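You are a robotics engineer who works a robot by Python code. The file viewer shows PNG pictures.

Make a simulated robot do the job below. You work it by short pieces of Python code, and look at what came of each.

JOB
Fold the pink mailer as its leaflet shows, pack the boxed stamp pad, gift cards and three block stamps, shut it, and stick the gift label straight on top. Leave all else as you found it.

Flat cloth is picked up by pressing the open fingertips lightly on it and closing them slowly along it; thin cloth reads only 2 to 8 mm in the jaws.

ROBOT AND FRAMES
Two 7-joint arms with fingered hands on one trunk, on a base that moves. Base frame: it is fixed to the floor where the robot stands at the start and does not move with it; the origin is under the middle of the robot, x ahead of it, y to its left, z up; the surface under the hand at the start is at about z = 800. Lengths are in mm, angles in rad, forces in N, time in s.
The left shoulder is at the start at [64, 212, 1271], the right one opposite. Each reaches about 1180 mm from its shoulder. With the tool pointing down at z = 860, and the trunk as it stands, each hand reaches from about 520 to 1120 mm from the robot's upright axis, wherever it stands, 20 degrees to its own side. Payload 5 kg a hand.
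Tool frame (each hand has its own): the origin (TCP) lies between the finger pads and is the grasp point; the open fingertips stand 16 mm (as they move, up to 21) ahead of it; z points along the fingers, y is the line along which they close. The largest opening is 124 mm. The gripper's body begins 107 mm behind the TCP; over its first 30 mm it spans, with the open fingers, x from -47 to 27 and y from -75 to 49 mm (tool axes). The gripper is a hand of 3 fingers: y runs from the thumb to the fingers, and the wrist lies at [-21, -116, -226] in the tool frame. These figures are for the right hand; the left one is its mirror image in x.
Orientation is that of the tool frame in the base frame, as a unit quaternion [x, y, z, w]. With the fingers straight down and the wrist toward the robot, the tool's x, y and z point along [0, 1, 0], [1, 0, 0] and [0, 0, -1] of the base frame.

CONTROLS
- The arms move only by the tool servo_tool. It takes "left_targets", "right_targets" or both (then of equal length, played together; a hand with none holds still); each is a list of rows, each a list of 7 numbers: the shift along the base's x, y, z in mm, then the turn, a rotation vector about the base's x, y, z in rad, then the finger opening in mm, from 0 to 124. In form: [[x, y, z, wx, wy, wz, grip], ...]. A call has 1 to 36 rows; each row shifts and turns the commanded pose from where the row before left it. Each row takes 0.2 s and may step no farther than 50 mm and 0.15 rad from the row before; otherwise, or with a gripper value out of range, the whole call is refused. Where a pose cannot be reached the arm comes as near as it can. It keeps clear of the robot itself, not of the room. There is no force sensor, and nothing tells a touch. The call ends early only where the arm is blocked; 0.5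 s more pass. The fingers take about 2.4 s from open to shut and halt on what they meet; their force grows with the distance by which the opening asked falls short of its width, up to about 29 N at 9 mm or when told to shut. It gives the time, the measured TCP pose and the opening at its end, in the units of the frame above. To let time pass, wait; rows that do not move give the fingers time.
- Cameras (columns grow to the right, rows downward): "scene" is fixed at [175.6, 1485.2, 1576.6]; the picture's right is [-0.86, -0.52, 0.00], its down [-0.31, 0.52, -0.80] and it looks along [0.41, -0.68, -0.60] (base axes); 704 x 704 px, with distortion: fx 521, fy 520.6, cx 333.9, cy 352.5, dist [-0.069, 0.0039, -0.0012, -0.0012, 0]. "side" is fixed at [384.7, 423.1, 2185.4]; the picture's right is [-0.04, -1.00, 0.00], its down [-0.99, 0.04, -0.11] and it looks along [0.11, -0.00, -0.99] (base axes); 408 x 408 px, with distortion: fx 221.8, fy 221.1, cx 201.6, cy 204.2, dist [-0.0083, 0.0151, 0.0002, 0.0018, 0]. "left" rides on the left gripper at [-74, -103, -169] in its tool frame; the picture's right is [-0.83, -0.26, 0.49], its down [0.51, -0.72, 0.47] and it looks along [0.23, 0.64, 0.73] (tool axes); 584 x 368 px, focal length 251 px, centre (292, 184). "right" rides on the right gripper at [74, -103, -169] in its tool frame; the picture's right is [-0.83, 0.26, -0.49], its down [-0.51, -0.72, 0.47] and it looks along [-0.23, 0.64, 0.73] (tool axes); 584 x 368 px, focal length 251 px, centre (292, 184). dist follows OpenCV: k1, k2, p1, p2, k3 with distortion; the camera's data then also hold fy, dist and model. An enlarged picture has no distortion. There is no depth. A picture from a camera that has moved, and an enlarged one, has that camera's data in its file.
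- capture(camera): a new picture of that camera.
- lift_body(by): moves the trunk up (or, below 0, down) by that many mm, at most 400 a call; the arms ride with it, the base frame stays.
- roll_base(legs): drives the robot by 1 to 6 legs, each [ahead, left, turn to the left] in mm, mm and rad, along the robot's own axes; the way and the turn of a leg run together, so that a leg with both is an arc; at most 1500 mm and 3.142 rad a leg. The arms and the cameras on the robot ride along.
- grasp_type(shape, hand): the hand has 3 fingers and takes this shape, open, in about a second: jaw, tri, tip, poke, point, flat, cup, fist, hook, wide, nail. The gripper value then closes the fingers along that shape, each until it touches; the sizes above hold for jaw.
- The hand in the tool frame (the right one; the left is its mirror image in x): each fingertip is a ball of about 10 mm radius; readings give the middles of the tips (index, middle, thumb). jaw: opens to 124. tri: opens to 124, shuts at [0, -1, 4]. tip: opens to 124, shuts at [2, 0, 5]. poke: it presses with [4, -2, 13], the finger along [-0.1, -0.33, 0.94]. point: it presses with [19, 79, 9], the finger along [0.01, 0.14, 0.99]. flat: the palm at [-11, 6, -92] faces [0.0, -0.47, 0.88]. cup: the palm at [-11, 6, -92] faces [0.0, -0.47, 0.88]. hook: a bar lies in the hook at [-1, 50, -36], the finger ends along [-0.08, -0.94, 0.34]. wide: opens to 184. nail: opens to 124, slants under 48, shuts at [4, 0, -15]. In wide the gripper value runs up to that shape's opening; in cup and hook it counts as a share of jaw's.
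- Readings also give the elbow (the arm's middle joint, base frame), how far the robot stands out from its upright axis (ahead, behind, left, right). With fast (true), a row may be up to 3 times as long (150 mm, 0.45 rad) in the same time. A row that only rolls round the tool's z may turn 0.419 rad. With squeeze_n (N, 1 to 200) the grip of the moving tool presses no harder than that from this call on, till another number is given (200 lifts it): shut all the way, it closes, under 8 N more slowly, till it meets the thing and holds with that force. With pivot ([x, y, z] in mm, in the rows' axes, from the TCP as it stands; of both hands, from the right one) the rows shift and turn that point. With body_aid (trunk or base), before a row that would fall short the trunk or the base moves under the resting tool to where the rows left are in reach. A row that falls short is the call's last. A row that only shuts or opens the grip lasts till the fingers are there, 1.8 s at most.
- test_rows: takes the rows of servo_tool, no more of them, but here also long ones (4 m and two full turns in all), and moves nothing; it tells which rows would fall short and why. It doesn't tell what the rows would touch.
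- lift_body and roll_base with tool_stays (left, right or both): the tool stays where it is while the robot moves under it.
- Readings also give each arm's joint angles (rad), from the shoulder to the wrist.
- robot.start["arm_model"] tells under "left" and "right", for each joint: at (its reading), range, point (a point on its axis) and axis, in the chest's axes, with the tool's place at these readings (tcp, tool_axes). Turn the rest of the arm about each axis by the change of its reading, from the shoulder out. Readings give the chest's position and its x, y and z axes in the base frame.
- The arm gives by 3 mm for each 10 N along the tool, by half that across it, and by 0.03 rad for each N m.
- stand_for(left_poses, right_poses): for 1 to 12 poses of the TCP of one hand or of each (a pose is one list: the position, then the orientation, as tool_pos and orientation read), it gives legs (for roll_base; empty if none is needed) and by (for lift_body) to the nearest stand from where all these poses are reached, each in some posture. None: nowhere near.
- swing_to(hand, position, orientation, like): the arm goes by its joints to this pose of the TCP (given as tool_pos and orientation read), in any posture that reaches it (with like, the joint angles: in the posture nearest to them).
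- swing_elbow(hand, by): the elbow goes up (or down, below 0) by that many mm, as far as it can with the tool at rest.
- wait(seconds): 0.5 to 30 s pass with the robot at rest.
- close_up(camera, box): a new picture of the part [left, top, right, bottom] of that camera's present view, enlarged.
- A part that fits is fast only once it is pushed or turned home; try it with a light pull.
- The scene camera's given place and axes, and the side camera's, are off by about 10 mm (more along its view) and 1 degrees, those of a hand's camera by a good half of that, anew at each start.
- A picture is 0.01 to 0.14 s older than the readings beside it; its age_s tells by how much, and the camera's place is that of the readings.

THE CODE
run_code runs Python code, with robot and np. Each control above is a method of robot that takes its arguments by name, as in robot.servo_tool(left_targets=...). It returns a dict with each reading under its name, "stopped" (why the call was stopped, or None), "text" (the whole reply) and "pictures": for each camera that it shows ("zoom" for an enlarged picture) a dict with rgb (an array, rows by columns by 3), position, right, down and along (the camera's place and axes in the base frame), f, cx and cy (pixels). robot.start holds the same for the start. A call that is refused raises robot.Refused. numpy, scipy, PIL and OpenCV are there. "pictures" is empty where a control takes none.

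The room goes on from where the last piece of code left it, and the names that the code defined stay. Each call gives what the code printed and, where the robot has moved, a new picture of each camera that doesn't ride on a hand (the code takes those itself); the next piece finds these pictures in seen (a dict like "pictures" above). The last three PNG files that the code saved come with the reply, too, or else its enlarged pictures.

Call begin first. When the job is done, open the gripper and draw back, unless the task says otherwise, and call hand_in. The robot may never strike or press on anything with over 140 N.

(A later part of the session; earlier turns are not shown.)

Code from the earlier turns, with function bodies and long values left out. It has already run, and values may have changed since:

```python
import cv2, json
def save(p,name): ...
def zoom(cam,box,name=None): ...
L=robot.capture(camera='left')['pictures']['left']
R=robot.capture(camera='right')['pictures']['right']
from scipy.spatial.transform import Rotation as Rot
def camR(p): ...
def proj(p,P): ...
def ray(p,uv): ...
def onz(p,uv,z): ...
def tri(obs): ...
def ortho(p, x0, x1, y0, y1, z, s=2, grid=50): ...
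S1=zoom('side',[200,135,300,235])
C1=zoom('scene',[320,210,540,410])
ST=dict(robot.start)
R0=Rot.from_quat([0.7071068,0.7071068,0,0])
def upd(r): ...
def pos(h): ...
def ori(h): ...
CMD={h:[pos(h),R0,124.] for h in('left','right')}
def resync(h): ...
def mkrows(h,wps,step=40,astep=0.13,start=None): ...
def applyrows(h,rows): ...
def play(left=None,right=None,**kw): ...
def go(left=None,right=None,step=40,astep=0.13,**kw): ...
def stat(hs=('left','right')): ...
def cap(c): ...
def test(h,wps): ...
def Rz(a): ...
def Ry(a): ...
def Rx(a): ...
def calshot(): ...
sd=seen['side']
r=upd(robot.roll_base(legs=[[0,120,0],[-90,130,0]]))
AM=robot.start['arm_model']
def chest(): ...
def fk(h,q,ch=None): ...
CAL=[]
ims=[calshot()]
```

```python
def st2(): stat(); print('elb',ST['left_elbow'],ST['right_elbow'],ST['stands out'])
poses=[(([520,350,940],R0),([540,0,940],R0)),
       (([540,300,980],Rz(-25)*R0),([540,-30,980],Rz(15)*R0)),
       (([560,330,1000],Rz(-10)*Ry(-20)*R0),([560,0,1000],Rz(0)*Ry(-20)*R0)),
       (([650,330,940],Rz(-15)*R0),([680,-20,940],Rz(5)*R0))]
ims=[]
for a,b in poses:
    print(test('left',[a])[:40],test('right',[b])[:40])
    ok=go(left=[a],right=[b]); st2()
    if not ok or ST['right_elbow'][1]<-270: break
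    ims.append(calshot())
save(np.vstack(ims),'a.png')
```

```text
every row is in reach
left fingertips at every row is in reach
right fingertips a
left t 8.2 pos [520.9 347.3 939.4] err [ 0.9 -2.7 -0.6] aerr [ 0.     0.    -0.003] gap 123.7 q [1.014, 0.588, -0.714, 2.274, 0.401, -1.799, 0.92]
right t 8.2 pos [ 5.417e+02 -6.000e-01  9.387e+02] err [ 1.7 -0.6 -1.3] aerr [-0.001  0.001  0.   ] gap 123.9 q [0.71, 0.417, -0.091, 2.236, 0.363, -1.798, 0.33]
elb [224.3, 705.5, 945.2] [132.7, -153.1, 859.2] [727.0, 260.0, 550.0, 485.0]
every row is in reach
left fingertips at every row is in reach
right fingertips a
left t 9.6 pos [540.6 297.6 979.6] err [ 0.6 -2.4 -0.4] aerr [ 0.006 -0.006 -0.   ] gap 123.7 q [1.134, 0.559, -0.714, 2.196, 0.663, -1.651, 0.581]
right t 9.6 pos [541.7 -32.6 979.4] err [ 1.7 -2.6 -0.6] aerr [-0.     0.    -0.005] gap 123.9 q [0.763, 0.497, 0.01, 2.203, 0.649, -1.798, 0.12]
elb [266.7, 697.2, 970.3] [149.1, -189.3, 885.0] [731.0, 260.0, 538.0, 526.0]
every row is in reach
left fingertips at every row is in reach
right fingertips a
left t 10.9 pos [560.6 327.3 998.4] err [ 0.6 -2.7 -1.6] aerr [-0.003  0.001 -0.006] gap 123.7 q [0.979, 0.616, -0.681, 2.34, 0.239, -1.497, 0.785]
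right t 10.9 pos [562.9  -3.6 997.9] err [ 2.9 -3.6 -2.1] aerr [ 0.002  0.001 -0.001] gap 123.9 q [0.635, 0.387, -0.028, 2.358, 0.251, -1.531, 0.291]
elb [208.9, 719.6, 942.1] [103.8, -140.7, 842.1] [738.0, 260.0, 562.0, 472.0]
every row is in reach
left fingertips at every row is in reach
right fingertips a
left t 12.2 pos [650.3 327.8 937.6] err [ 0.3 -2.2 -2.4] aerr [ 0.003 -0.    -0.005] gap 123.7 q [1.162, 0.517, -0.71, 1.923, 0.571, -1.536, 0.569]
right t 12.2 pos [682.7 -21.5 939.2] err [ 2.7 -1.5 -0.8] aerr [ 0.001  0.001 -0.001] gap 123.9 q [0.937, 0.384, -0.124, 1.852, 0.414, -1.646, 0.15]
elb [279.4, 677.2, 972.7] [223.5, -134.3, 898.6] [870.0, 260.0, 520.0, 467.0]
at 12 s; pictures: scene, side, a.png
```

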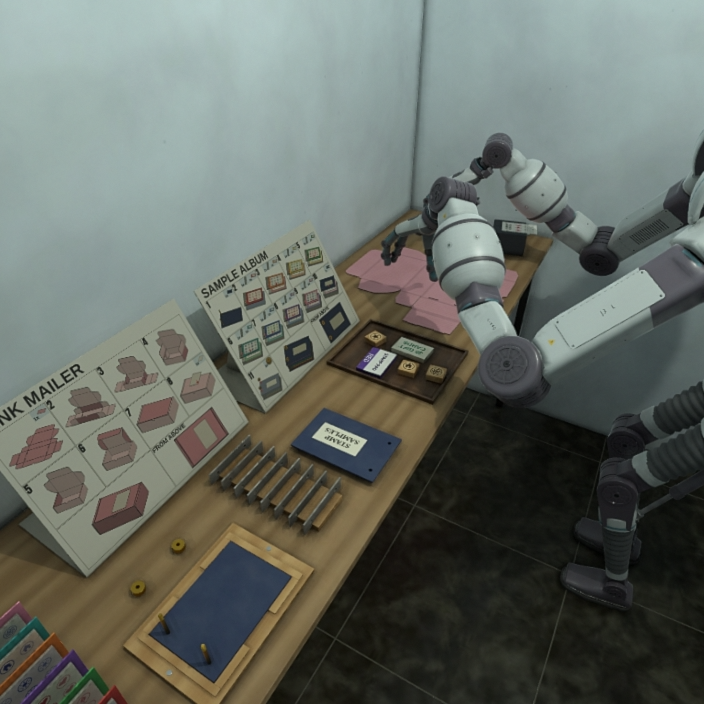

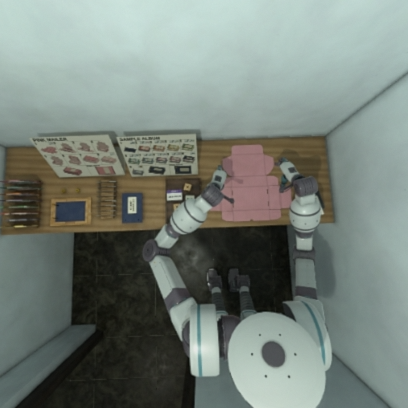

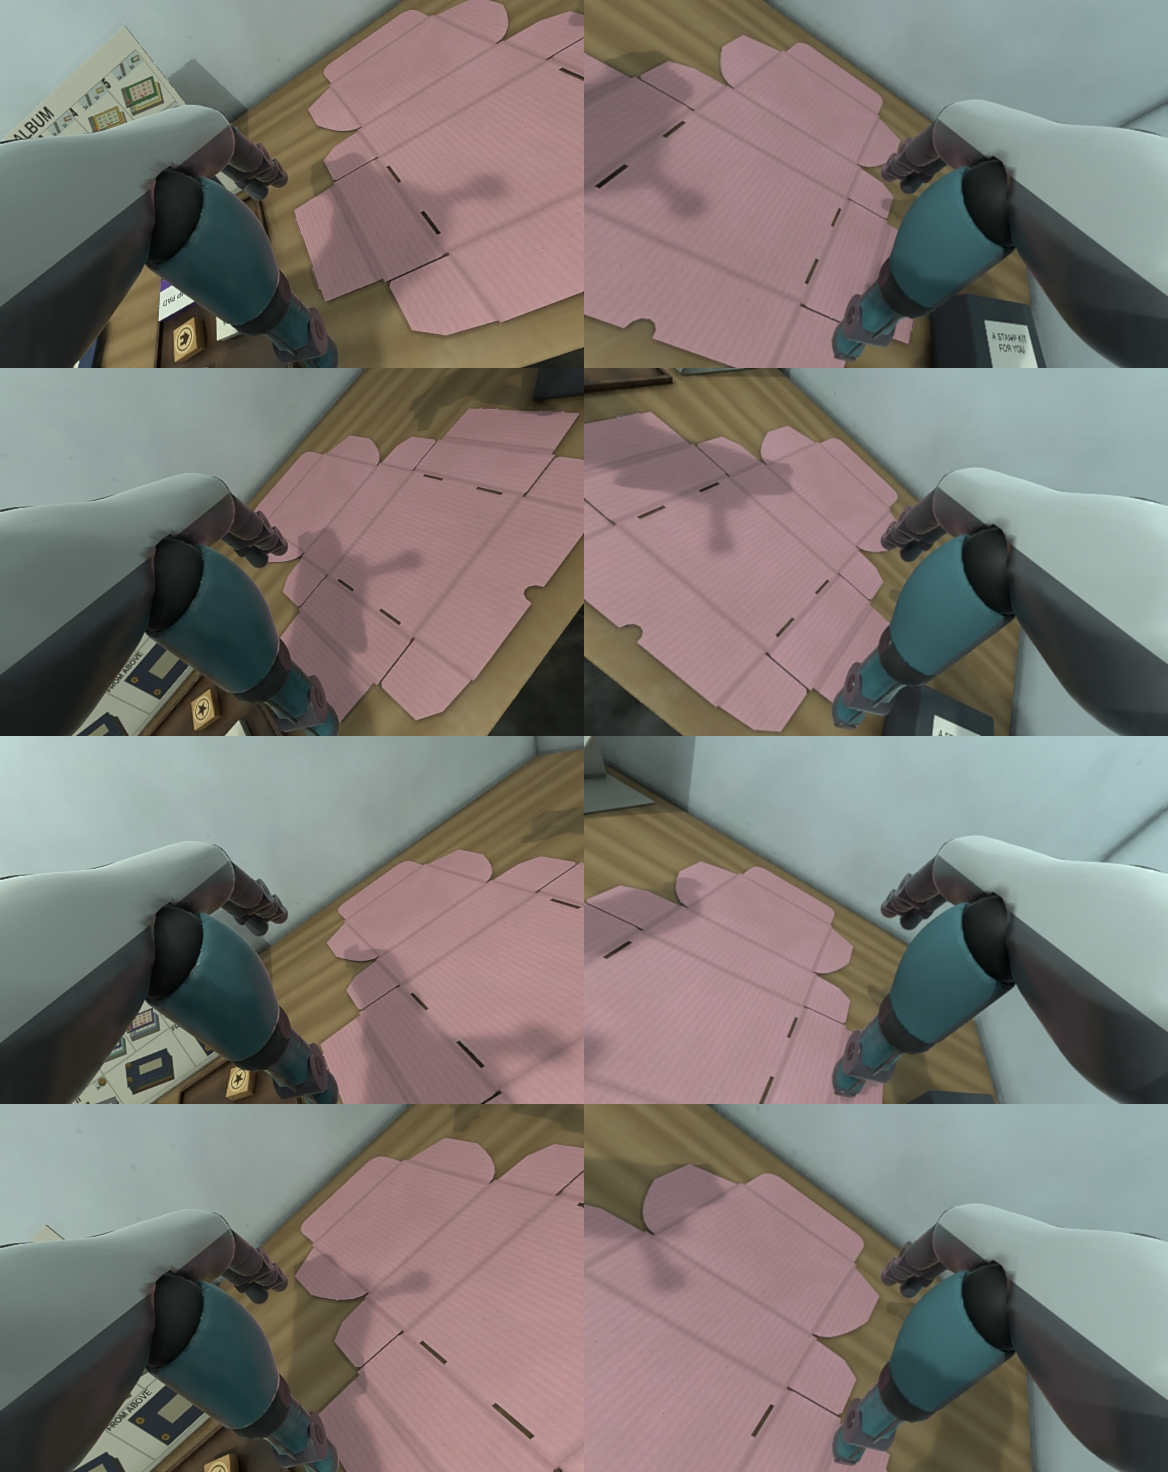

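```python
from scipy.optimize import least_squares
fp=[(299,497),(299,614),(628,497),(629,614),(464,760),(217,167),(709,167),(305,126),(621,126),(303,339),(623,339),(77,453),(77,658),(851,453),(852,657),(195,365),(200,750),(730,750),(732,365),(322,42),(604,42)]
F0=np.array([[930-r/1.5,420-c/1.5,802] for c,r in fp])
def pink(im):
    im=im.astype(np.float32)+1; return cv2.GaussianBlur(np.clip(((im[...,0]+im[...,2])/2-im[...,1])/(im.mean(2)+15),-0.05,0.12),(0,0),1.2)
def match(p,off,W=18,Sr=14,s=3):
    out={}
    for i,f in enumerate(F0):
        t=pink(ortho(S1,f[0]-W,f[0]+W+.01,f[1]-W,f[1]+W+.01,802,s,0))
        c=f+off
        uv=proj(p,[c+[a,b,0] for a in(-W,W) for b in(-W,W)]); H_,W_=p['rgb'].shape[:2]
        if (uv<0).any() or (uv[:,0]>W_).any() or (uv[:,1]>H_).any(): continue
        im=pink(ortho(p,c[0]-W-Sr,c[0]+W+Sr+.01,c[1]-W-Sr,c[1]+W+Sr+.01,802,s,0))
        m=cv2.matchTemplate(im,t,cv2.TM_CCOEFF_NORMED); _,mx,_,(u,v)=cv2.minMaxLoc(m)
        if mx<0.85 or u in(0,m.shape[1]-1) or v in (0,m.shape[0]-1): continue
        P=c+[Sr-v/s,Sr-u/s,0]; out[i]=proj(p,P)[0]
    return out
for p,h in((L,'left'),(R,'right')):
    p['hand']=h; p['tp']=np.array(robot.start[h+'_tool_pos']); p['tR']=Rot.from_quat(robot.start[h+'_orientation'])
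views=CAL+[L,R]
OBS=[match(p,np.array([9,10,0.])) for p in views]
OS={i:proj(S1,f)[0] for i,f in enumerate(F0)}
OC=match(C1,np.array([-8,27,0.]),Sr=16)
print([len(o) for o in OBS],len(OC))
def adj(p,x):
    q=dict(p); M=camR(p); q['position']=p['position']+x[:3]@M
    M2=Rot.from_rotvec(x[3:6]).as_matrix()@M; q['right'],q['down'],q['along']=M2; return q
def unpack(x): return dict(left=x[0:6],right=x[6:12],side=x[12:18],scene=x[18:24]),x[24],x[25:].reshape(-1,2)
def res(x):
    c,z,xy=unpack(x); P=np.c_[xy,np.full(len(xy),z)]; r=[]
    for p,o in zip(views,OBS):
        if o: r.append((proj(adj(p,c[p['hand']]),P[list(o)])-np.array(list(o.values()))).ravel()/0.7)
    r.append((proj(adj(S1,c['side']),P)-np.array(list(OS.values()))).ravel()/0.4)
    r.append((proj(adj(C1,c['scene']),P[list(OC)])-np.array(list(OC.values()))).ravel()/1)
    for k in c:
        s=(4,0.008) if k in('left','right') else (10,0.017)
        r.append(np.r_[c[k][:3]/s[0],c[k][3:]/s[1]])
    return np.concatenate(r)
x0=np.r_[np.zeros(24),802,(F0[:,:2]+[9,10]).ravel()]
sol=least_squares(res,x0,loss='soft_l1',x_scale='jac'); CC,zb,FXY=unpack(sol.x)
print(np.sqrt(np.mean(sol.fun**2)),zb); print({k:np.round(v,4) for k,v in CC.items()}); print(np.round(FXY,1))
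cov=np.linalg.inv(sol.jac.T@sol.jac); print(np.round(np.sqrt(np.diag(cov))[:29],4))
```

```text
[12, 12, 13, 8, 13, 12, 11, 11, 11, 10, 14, 9] 17
0.8571140368438979 802.4384285785549
{'left': array([-4.55920e+00, -2.09580e+00,  1.29812e+01, -1.07000e-02,
       -8.40000e-03,  4.30000e-03]), 'right': array([ 1.6760e+00,  1.0160e+00,  6.6703e+00,  1.8000e-03,  6.0000e-03,
       -7.8000e-03]), 'side': array([-4.01990e+00,  7.31650e+00,  1.09033e+01, -1.82000e-02,
        5.50000e-03, -2.90000e-03]), 'scene': array([-5.3035, -4.2507, -3.7996, -0.0078,  0.0091, -0.0121])}
[[ 615.8  232.8]
 [ 538.4  233.3]
 [ 615.7   15.2]
 [ 538.1   15.3]
 [ 441.4  125. ]
 [ 836.3  285.9]
 [ 834.9  -40.2]
 [ 863.3  227.6]
 [ 862.4   17.7]
 [ 721.3  229.8]
 [ 720.5   17.6]
 [ 645.4  379.7]
 [ 509.6  379.7]
 [ 644.1 -132.6]
 [ 509.  -131.8]
 [ 704.3  301.1]
 [ 448.6  298.8]
 [ 447.7  -50.8]
 [ 703.1  -54.2]
 [ 919.7  215.8]
 [ 918.8   28.5]]
[1.4738e+00 1.3240e+00 1.2430e+00 2.1000e-03 2.1000e-03 1.6000e-03
 1.3372e+00 1.5041e+00 1.2903e+00 2.5000e-03 2.4000e-03 1.7000e-03
 6.8079e+00 7.7982e+00 3.8957e+00 5.4000e-03 4.9000e-03 1.8000e-03
 4.0342e+00 3.1092e+00 3.8749e+00 1.9000e-03 2.4000e-03 1.7000e-03
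 1.4645e+00 1.0637e+00 1.0629e+00 9.2280e-01 1.0051e+00]
at 12 s; pictures: none, as the robot has not moved
```

```python
def cap(c):
    p=robot.capture(camera=c)['pictures'][c]; return adj(p,CC[c])
def zoom(cam,box,name=None):
    p=adj(robot.close_up(camera=cam,box=[int(b) for b in box])['pictures']['zoom'],CC[cam])
    if name: save(p,name)
    return p
def zoomat(cam,P,half,name=None):
    p=cap(cam); u,v=proj(p,P)[0]; H,W=p['rgb'].shape[:2]
    hw=half; hh=half*H/W
    u=np.clip(u,hw,W-hw); v=np.clip(v,hh,H-hh)
    return zoom(cam,[u-hw,v-hh,u+hw,v+hh],name)
go(left=[([500,420,900],Rz(-15)*R0)],right=[([540,-20,920],Rz(5)*R0)]); st2()
a=cap('left')
b=zoomat('left',[560,380,802],70); c=zoomat('left',[560,235,802],70); d=zoomat('left',[480,300,802],70)
save(np.vstack([np.hstack([a['rgb'],b['rgb']]),np.hstack([c['rgb'],d['rgb']])]),'a.png')
zoomat('scene',[570,330,802],59,'b.png')
```

```text
left t 13.6 pos [500.6 417.6 897.3] err [ 0.6 -2.4 -2.7] aerr [-0.001 -0.006 -0.005] gap 123.7 q [0.843, 0.819, -0.595, 2.297, 0.588, -1.459, 0.661]
right t 13.6 pos [543.  -22.2 920.9] err [ 3.  -2.2  0.9] aerr [ 0.001 -0.001  0.   ] gap 123.9 q [0.66, 0.438, -0.03, 2.206, 0.443, -1.716, 0.22]
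elb [138.2, 797.8, 969.4] [108.8, -164.1, 857.1] [730.0, 260.0, 640.0, 496.0]
at 14 s; pictures: scene, side, a.png, b.png
```

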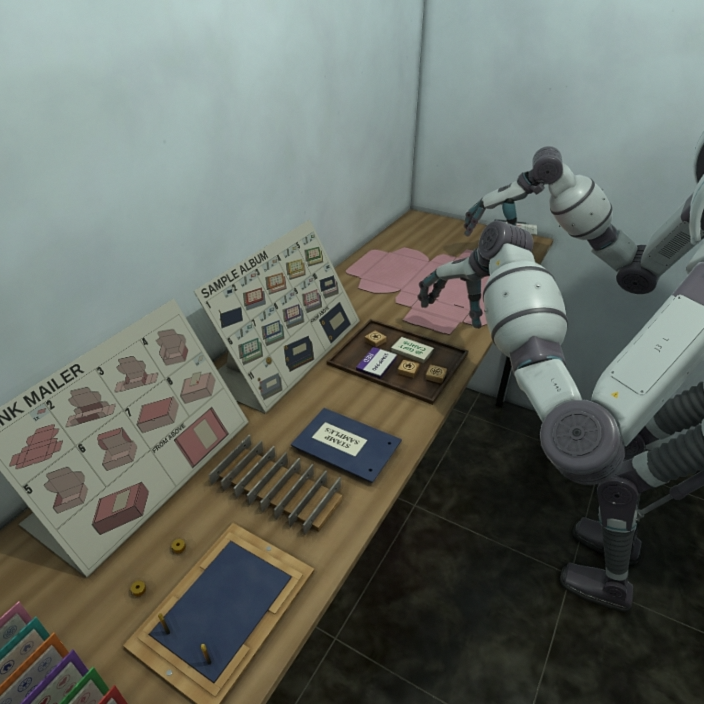

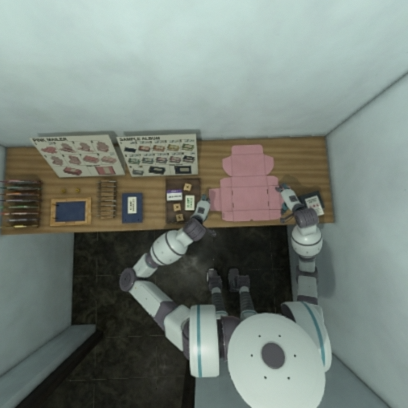

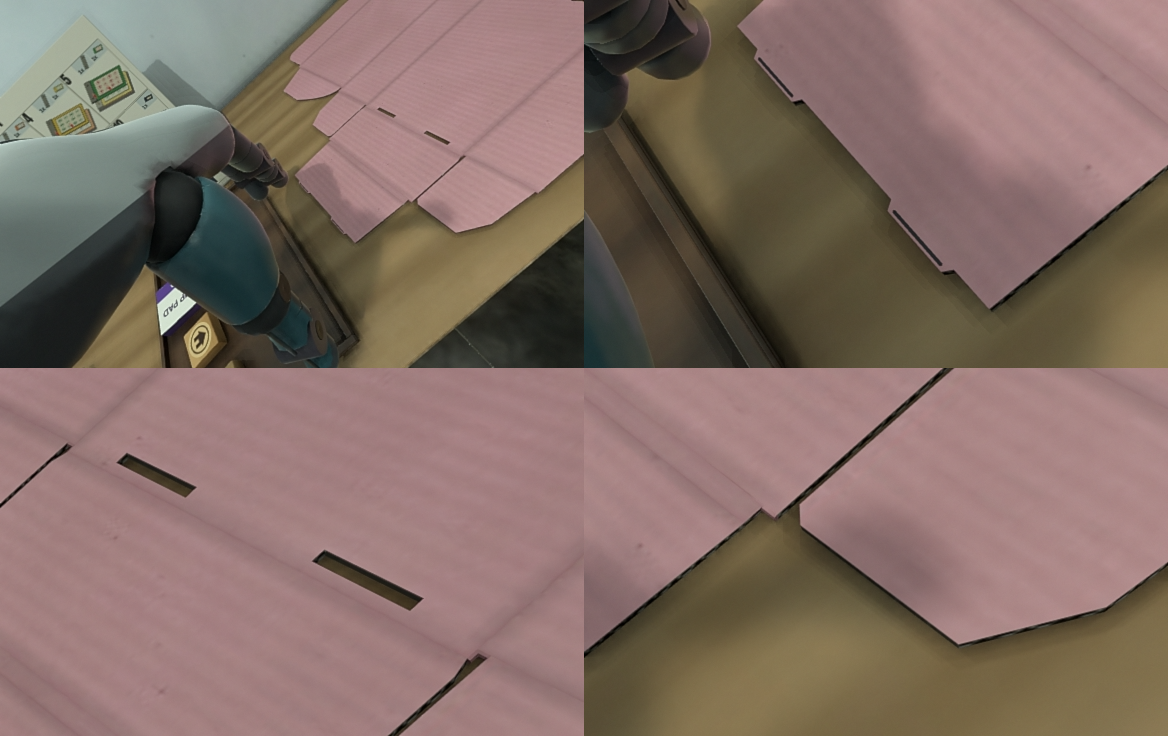

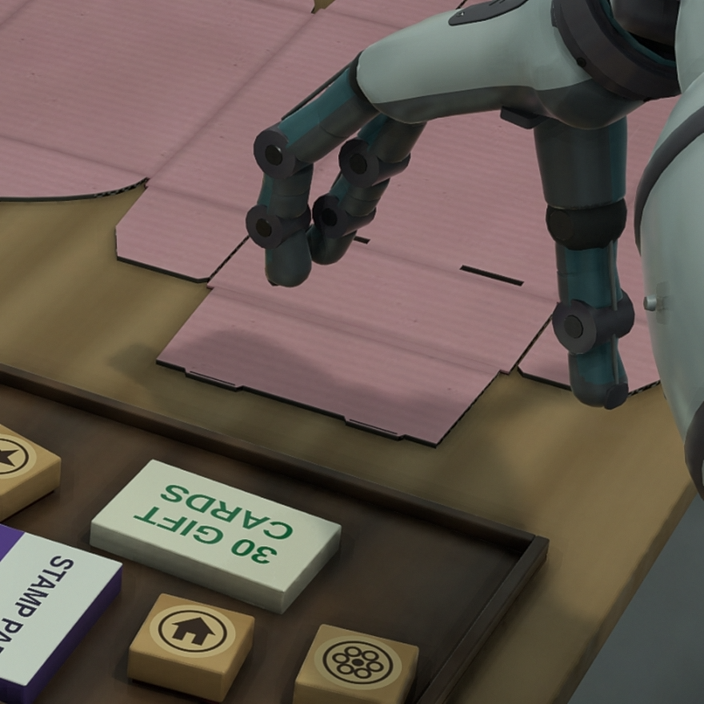

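```python
go(left=[([500,450,960],R0)]); 
ims=[]
def shape(h,s):
    r=upd(robot.grasp_type(shape=s,hand=h)); CMD[h][2]=ST[h+'_finger_gap'] if s!='wide' else 124; CMD[h][2]=min(CMD[h][2],124); return r
def grip(h,g,**kw):
    return play(**{h:[[0]*6+[g]]},**kw)
def tips(h): return ori(h).apply(np.array(ST[h+'_fingertips']))+pos(h)
shape('left','nail'); print(ST['left_finger_gap'],ST['left_fingertips'])
for g in (60,44,20,0):
    grip('left',g); print(g,ST['left_finger_gap'],ST['left_fingertips'],pos('left'))
    ims.append(cv2.resize(zoomat('scene',pos('left')+[0,0,40],59)['rgb'],(584,584)))
save(np.vstack([np.hstack(ims[:2]),np.hstack(ims[2:])]),'a.png')
zoomat('left',pos('left'),80,'b.png')
```

```text
117.0 [[-2.1, 71.5, 2.0], [13.1, -4.2, -52.8], [0.2, -71.2, 2.1]]
60 61.3 [[-0.6, 38.8, -4.6], [12.8, -3.7, -56.9], [-1.3, -40.2, -4.2]] [499.2 447.7 957.3]
44 43.1 [[-3.1, 31.2, -15.6], [12.8, -3.7, -56.9], [-1.7, -33.2, -16.3]] [499.2 447.7 957.3]
20 18.6 [[-5.4, 19.9, -14.3], [12.8, -3.7, -56.9], [-1.7, -20.9, -16.6]] [499.2 447.7 957.3]
0 0.0 [[-6.4, 5.7, -13.8], [13.4, -3.3, -59.4], [-2.5, -8.7, -16.9]] [499.2 447.7 957.3]
at 22 s; pictures: scene, side, a.png, b.png
```

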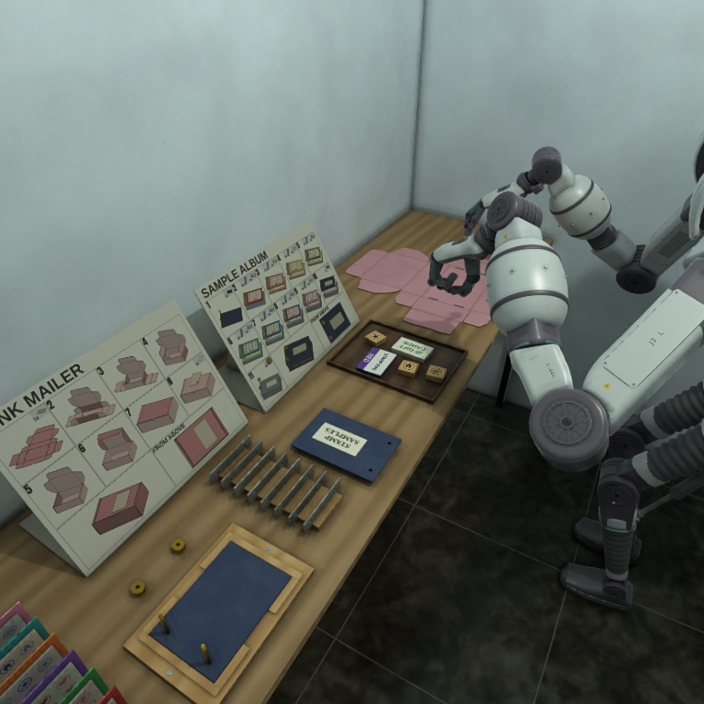

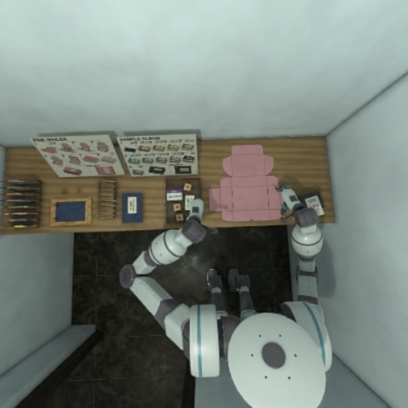

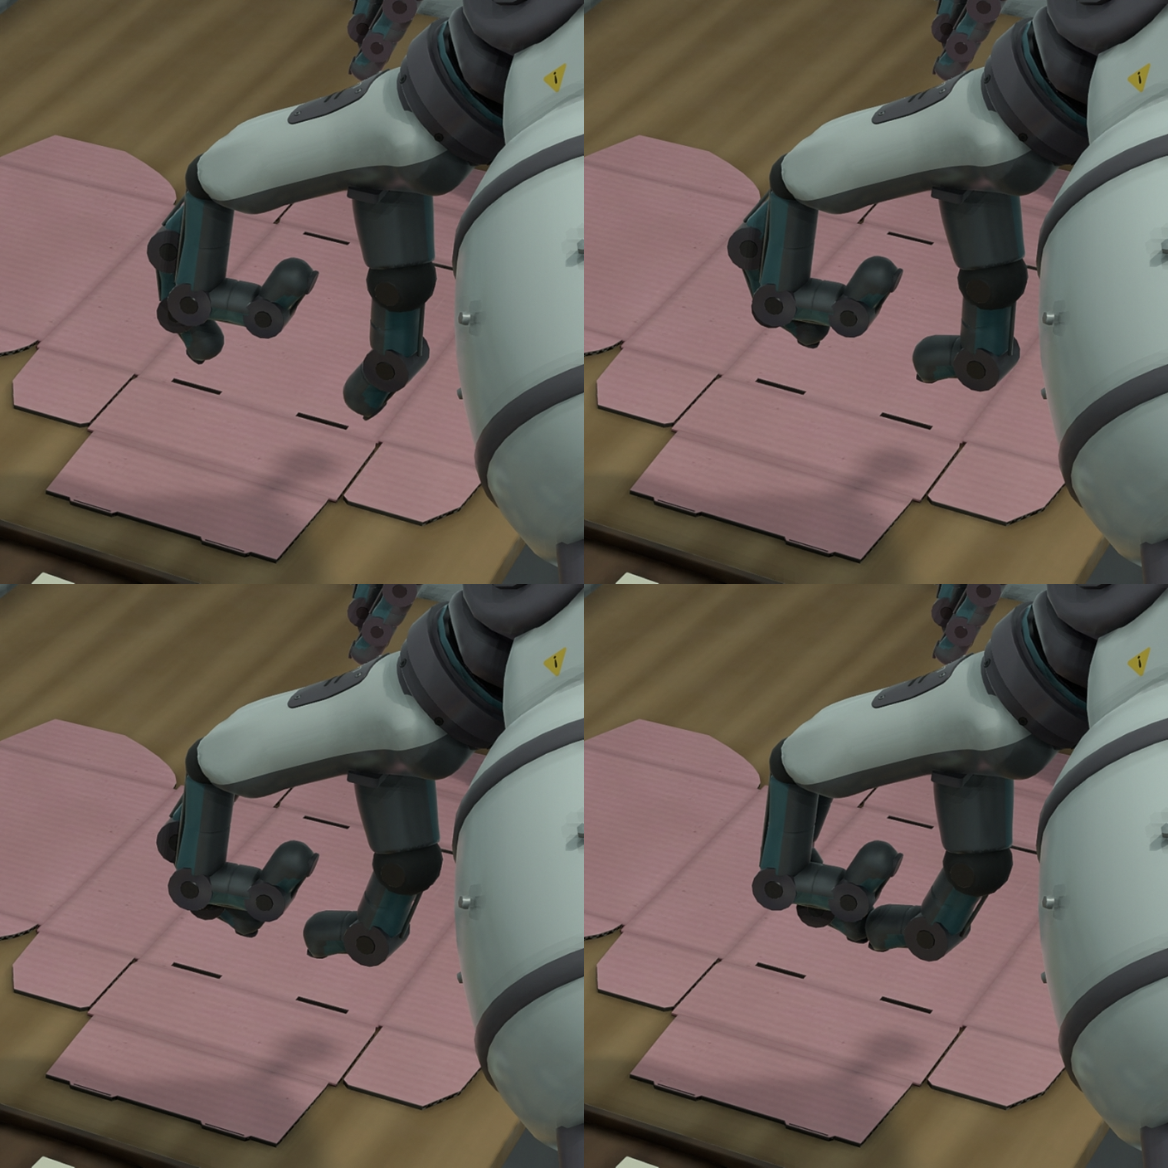

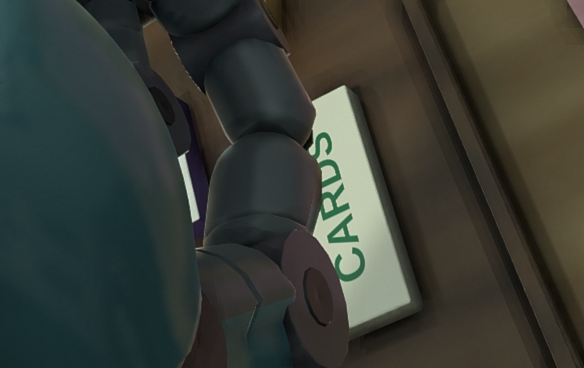

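```python
ims=[]
TIP={}
for s,gs in (('jaw',(70,30,0)),('tip',(60,0)),('poke',(None,)),('point',(None,)),('flat',(None,)),('wide',(184,))):
    shape('left',s)
    for g in gs:
        if g is not None: grip('left',g)
        print(s,g,ST['left_finger_gap'],ST['left_fingertips'])
        im=cv2.resize(zoomat('scene',pos('left')+[0,0,50],70)['rgb'],(450,450)); cv2.putText(im,f'{s} {g}',(5,20),0,0.7,(255,255,0),2); ims.append(im)
save(np.vstack([np.hstack(ims[i:i+3]) for i in(0,3,6)]),'a.png')
shape('left','jaw');
```

```text
jaw 70 69.5 [[-7.6, 43.5, 5.0], [15.3, 44.8, 5.7], [0.2, -46.1, 4.2]]
jaw 30 31.3 [[-7.5, 23.1, 3.6], [14.9, 24.7, 5.1], [-0.3, -24.5, 3.1]]
jaw 0 0.0 [[-7.9, 7.1, 5.8], [15.1, 5.3, 5.1], [-0.3, -8.9, 3.5]]
tip 60 59.8 [[0.4, 38.7, 5.0], [13.1, -4.5, -55.9], [-0.3, -41.0, 3.4]]
tip 0 0.0 [[-3.9, 6.2, 5.4], [13.4, -4.8, -58.0], [-0.3, -8.9, 3.3]]
poke None 0.0 [[-3.3, 3.4, 5.1], [12.6, -3.9, -54.5], [-15.3, -3.3, -43.1]]
point None 0.0 [[-18.5, 80.4, -1.0], [13.4, -9.1, -66.0], [-24.6, 40.8, -34.1]]
flat None 119.2 [[-16.6, 117.5, -28.1], [14.4, 122.8, -16.1], [-52.4, 68.5, -57.6]]
wide 184 184.0 [[-8.8, 101.0, -19.9], [15.6, 101.3, -18.3], [-0.3, -102.4, -19.5]]
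at 41 s; pictures: scene, side, a.png
```

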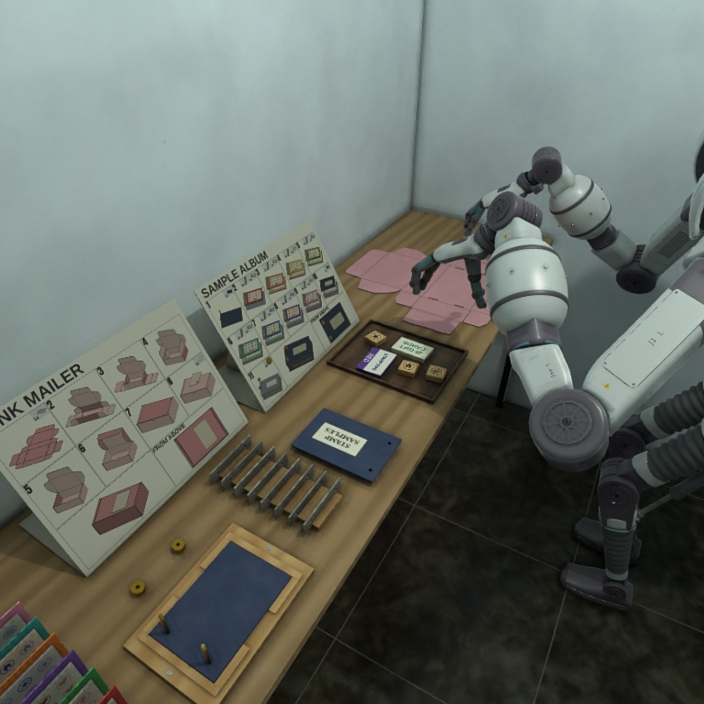

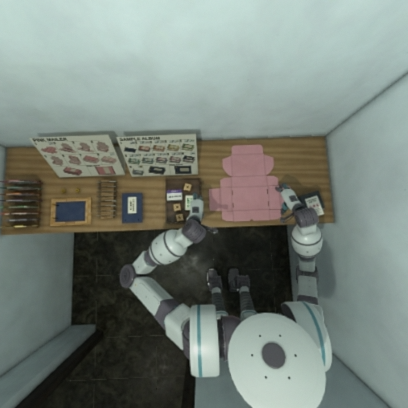

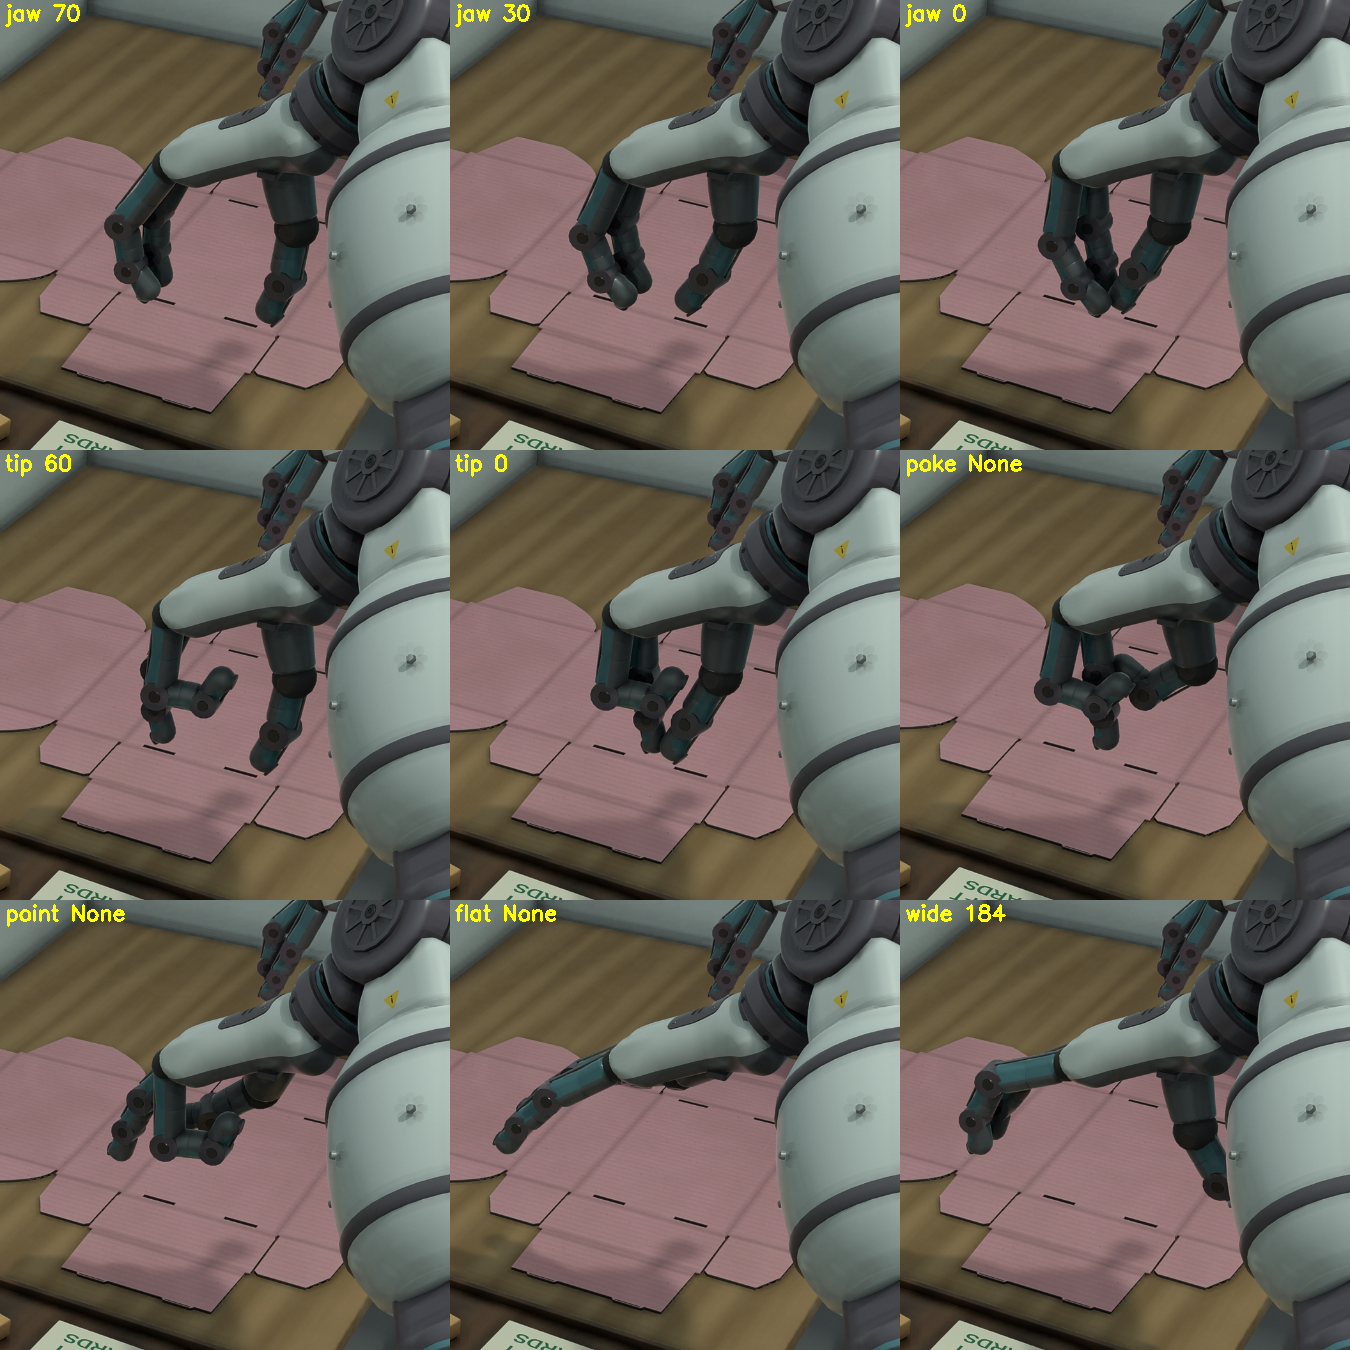

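```python
go(left=[([520,470,1000],R0)],right=[([520,-170,1000],R0)]); st2()
Sa=zoomat('side',[575,250,802],34); Sb=zoomat('side',[575,0,802],34); Sc=zoomat('side',[800,125,802],34)
save(ortho(Sa,410,740,100,400,802.4,3.2,20),'a.png')
save(ortho(Sc,680,950,-60,310,802.4,3,20),'b.png')
x=cap('right'); y=zoomat('scene',[480,-230,850],59)
save(np.vstack([x['rgb'],cv2.resize(y['rgb'],(584,584))]),'c.png')
```

```text
left t 42.2 pos [520.7 468.1 997.2] err [ 0.7 -1.9 -2.8] aerr [ 0.004 -0.001 -0.   ] gap 115.7 q [0.99, 0.815, -0.483, 2.323, 0.656, -1.74, 0.831]
right t 42.2 pos [ 522.6 -172.2  998.4] err [ 2.6 -2.2 -1.6] aerr [ 0.003 -0.     0.003] gap 123.9 q [0.668, 0.635, 0.241, 2.173, 0.696, -1.784, 0.185]
elb [182.1, 800.3, 997.8] [100.6, -252.5, 911.7] [707.0, 260.0, 641.0, 589.0]
at 44 s; pictures: scene, side, a.png, b.png, c.png
```

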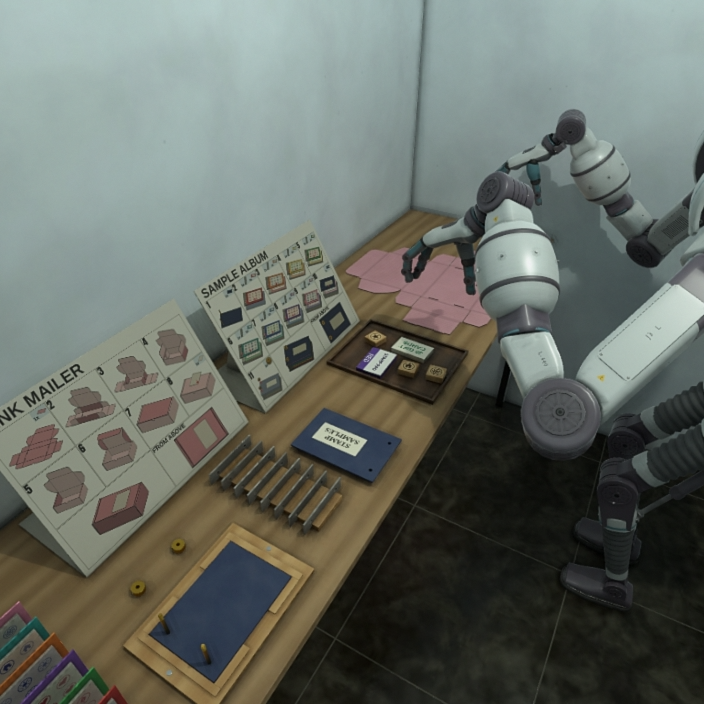

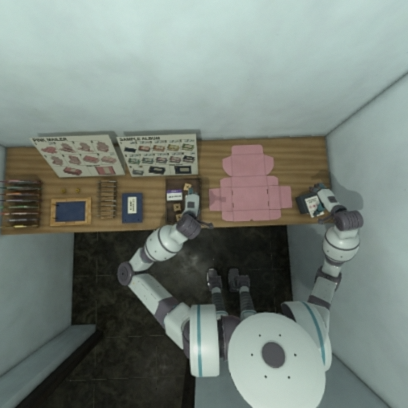

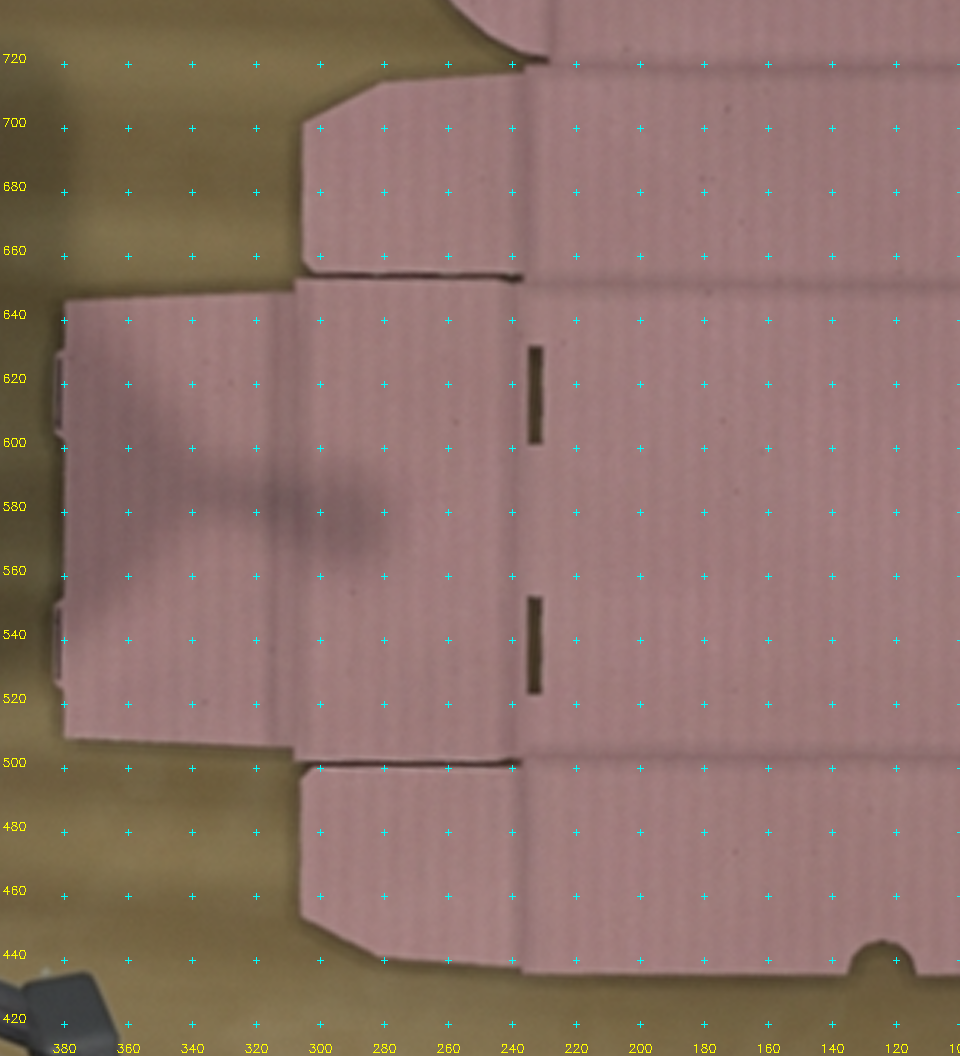

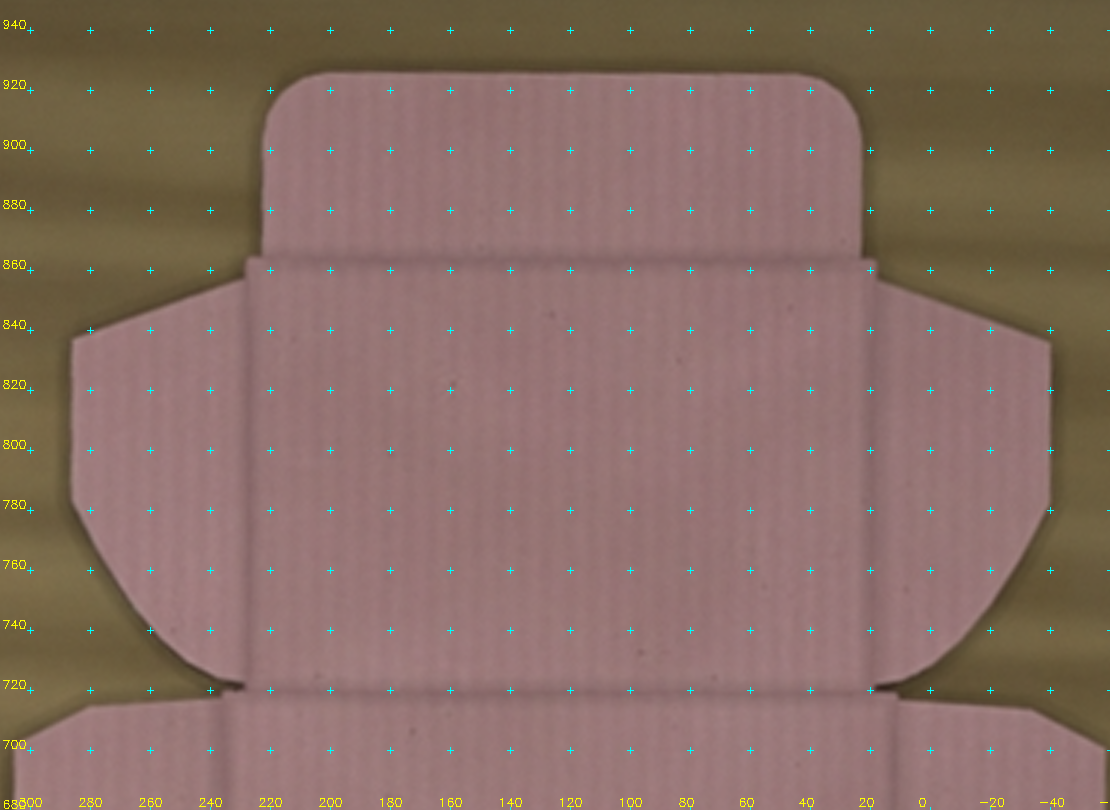

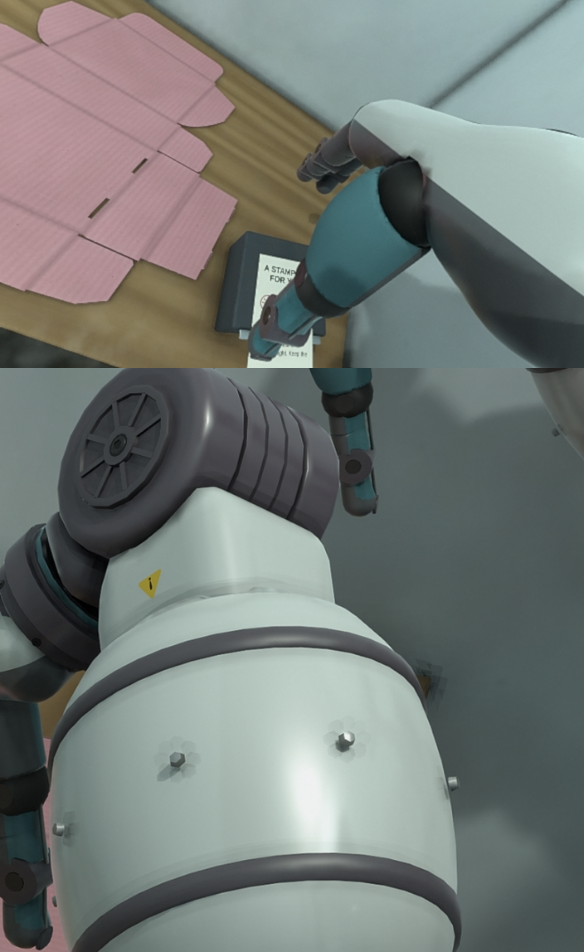

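```python
CMD['left'][0]=CMD['left'][0]+[0.7,-2.3,-1.8]; CMD['right'][0]=CMD['right'][0]+[2.5,-2.2,-1.0]
CMD['left'][1]=Rot.from_rotvec([0.001,-0.001,-0.003])*CMD['left'][1]
P=np.array([520,520,1050.]); v=P-C1['position']; v/=np.linalg.norm(v)
xa=-v; za=np.array([0,0,-1.]); za-=xa*(za@xa); za/=np.linalg.norm(za); ya=np.cross(za,xa)
Rs=Rot.from_matrix(np.c_[xa,ya,za]); Rs=Rot.from_rotvec(xa*np.radians(20))*Rs
print(Rs.as_matrix().round(2)); print(test('left',[(P,Rs)]))
def planeview(p,O,ex,ey,a0,a1,b0,b1,s=4,grid=10):
    H=int((b1-b0)*s);W=int((a1-a0)*s)
    A,B=np.meshgrid(a0+(np.arange(W)+.5)/s,b0+(np.arange(H)+.5)/s)
    uv=proj(p,O+A.reshape(-1,1)*ex+B.reshape(-1,1)*ey).reshape(H,W,2).astype(np.float32)
    im=cv2.remap(p['rgb'],uv[...,0]-.5,uv[...,1]-.5,cv2.INTER_CUBIC)
    im=(255*(im/255.)**0.6).astype(np.uint8)
    if grid:
      for a in range(int(np.ceil(a0/grid)*grid),int(a1),grid):
        for b in range(int(np.ceil(b0/grid)*grid),int(b1),grid):
            cv2.circle(im,(int((a-a0)*s),int((b-b0)*s)),1,(0,255,255),-1)
            if a%(2*grid)==0 and b==int(np.ceil(b0/grid)*grid)+grid: cv2.putText(im,str(a),(int((a-a0)*s)-10,10),0,0.4,(255,255,0),1)
            if b%(2*grid)==0 and a==int(np.ceil(a0/grid)*grid): cv2.putText(im,str(b),(0,int((b-b0)*s)+4),0,0.4,(255,255,0),1)
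    return im
```

```text
[[-0.3   0.83 -0.47]
 [ 0.84  0.46  0.29]
 [ 0.46 -0.3  -0.84]]
every row is in reach
left fingertips at the last pose, as now bent (base frame): [[575.0, 545.0, 1022.0], [572.0, 567.0, 1032.0], [459.0, 487.0, 1071.0]]
at 46 s; pictures: scene, side
```

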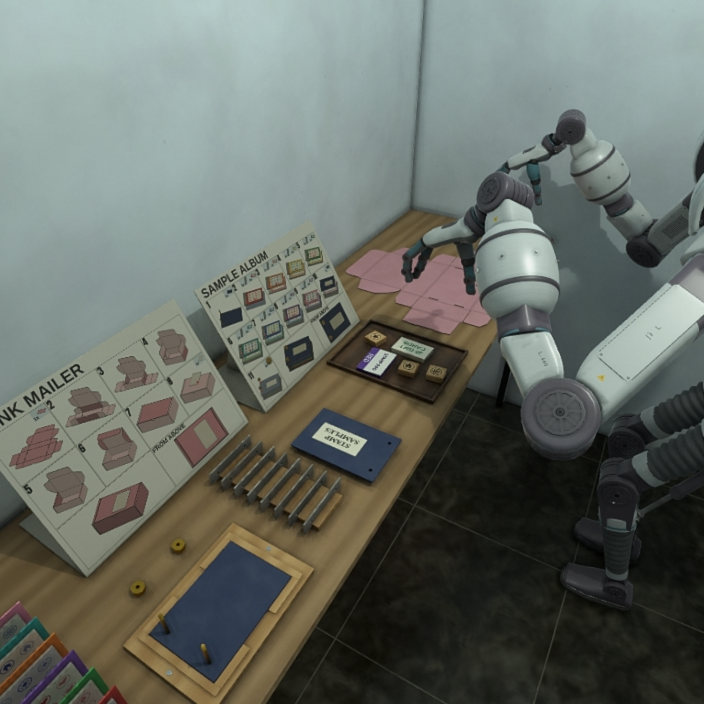

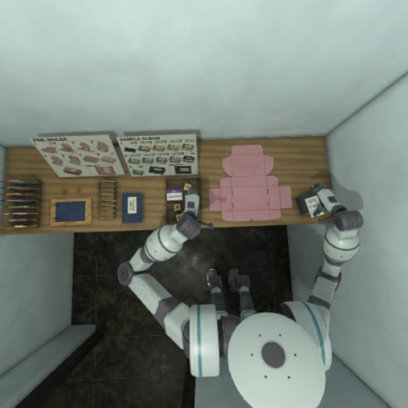

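```python
Rs=Rot.from_rotvec(xa*np.radians(-35))*Rs
print(Rs.as_matrix().round(2)); print(test('left',[(P,Rs)]))
go(left=[(P,Rs)]); st2()
def prof(h='left'):
    p=zoomat('scene',pos(h)+ori(h).apply([0,0,-50]),59); M=ori(h).as_matrix()
    im=planeview(p,pos(h),-M[:,1],M[:,2],-100,100,-130,30,3.3)
    for t in ST[h+'_fingertips']: cv2.circle(im,(int((100-t[1])*3.3),int((t[2]+130)*3.3)),33,(255,0,0),1)
    cv2.putText(im,f"{ST[h+'_shape']} {ST[h+'_finger_gap']}",(50,40),0,0.7,(255,255,0),2); return im
ims=[]
shape('left','nail')
for g in (56,50,44,20):
    grip('left',g); ims.append(prof())
shape('left','jaw'); grip('left',124); ims.append(prof()); grip('left',0); ims.append(prof())
save(np.vstack([np.hstack(ims[i:i+2]) for i in(0,2,4)]),'a.png')
```

```text
[[-0.3   0.95  0.1 ]
 [ 0.84  0.21  0.5 ]
 [ 0.46  0.23 -0.86]]
every row is in reach
left fingertips at the last pose, as now bent (base frame): [[586.0, 530.0, 1057.0], [583.0, 551.0, 1070.0], [452.0, 505.0, 1032.0]]
left t 50.1 pos [ 519.6  520.2 1050.9] err [-0.4  0.2  0.9] aerr [ 0.003 -0.006 -0.002] gap 115.7 q [1.857, 0.951, -1.532, 2.372, 0.529, -2.012, 1.299]
right t 50.1 pos [ 522.3 -172.4  998. ] err [-0.2 -0.2 -1. ] aerr [ 0.001 -0.001  0.003] gap 123.9 q [0.668, 0.635, 0.239, 2.173, 0.695, -1.784, 0.185]
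elb [280.3, 832.3, 1225.5] [100.6, -252.5, 911.7] [707.0, 260.0, 658.0, 589.0]
at 63 s; pictures: scene, side, a.png
```

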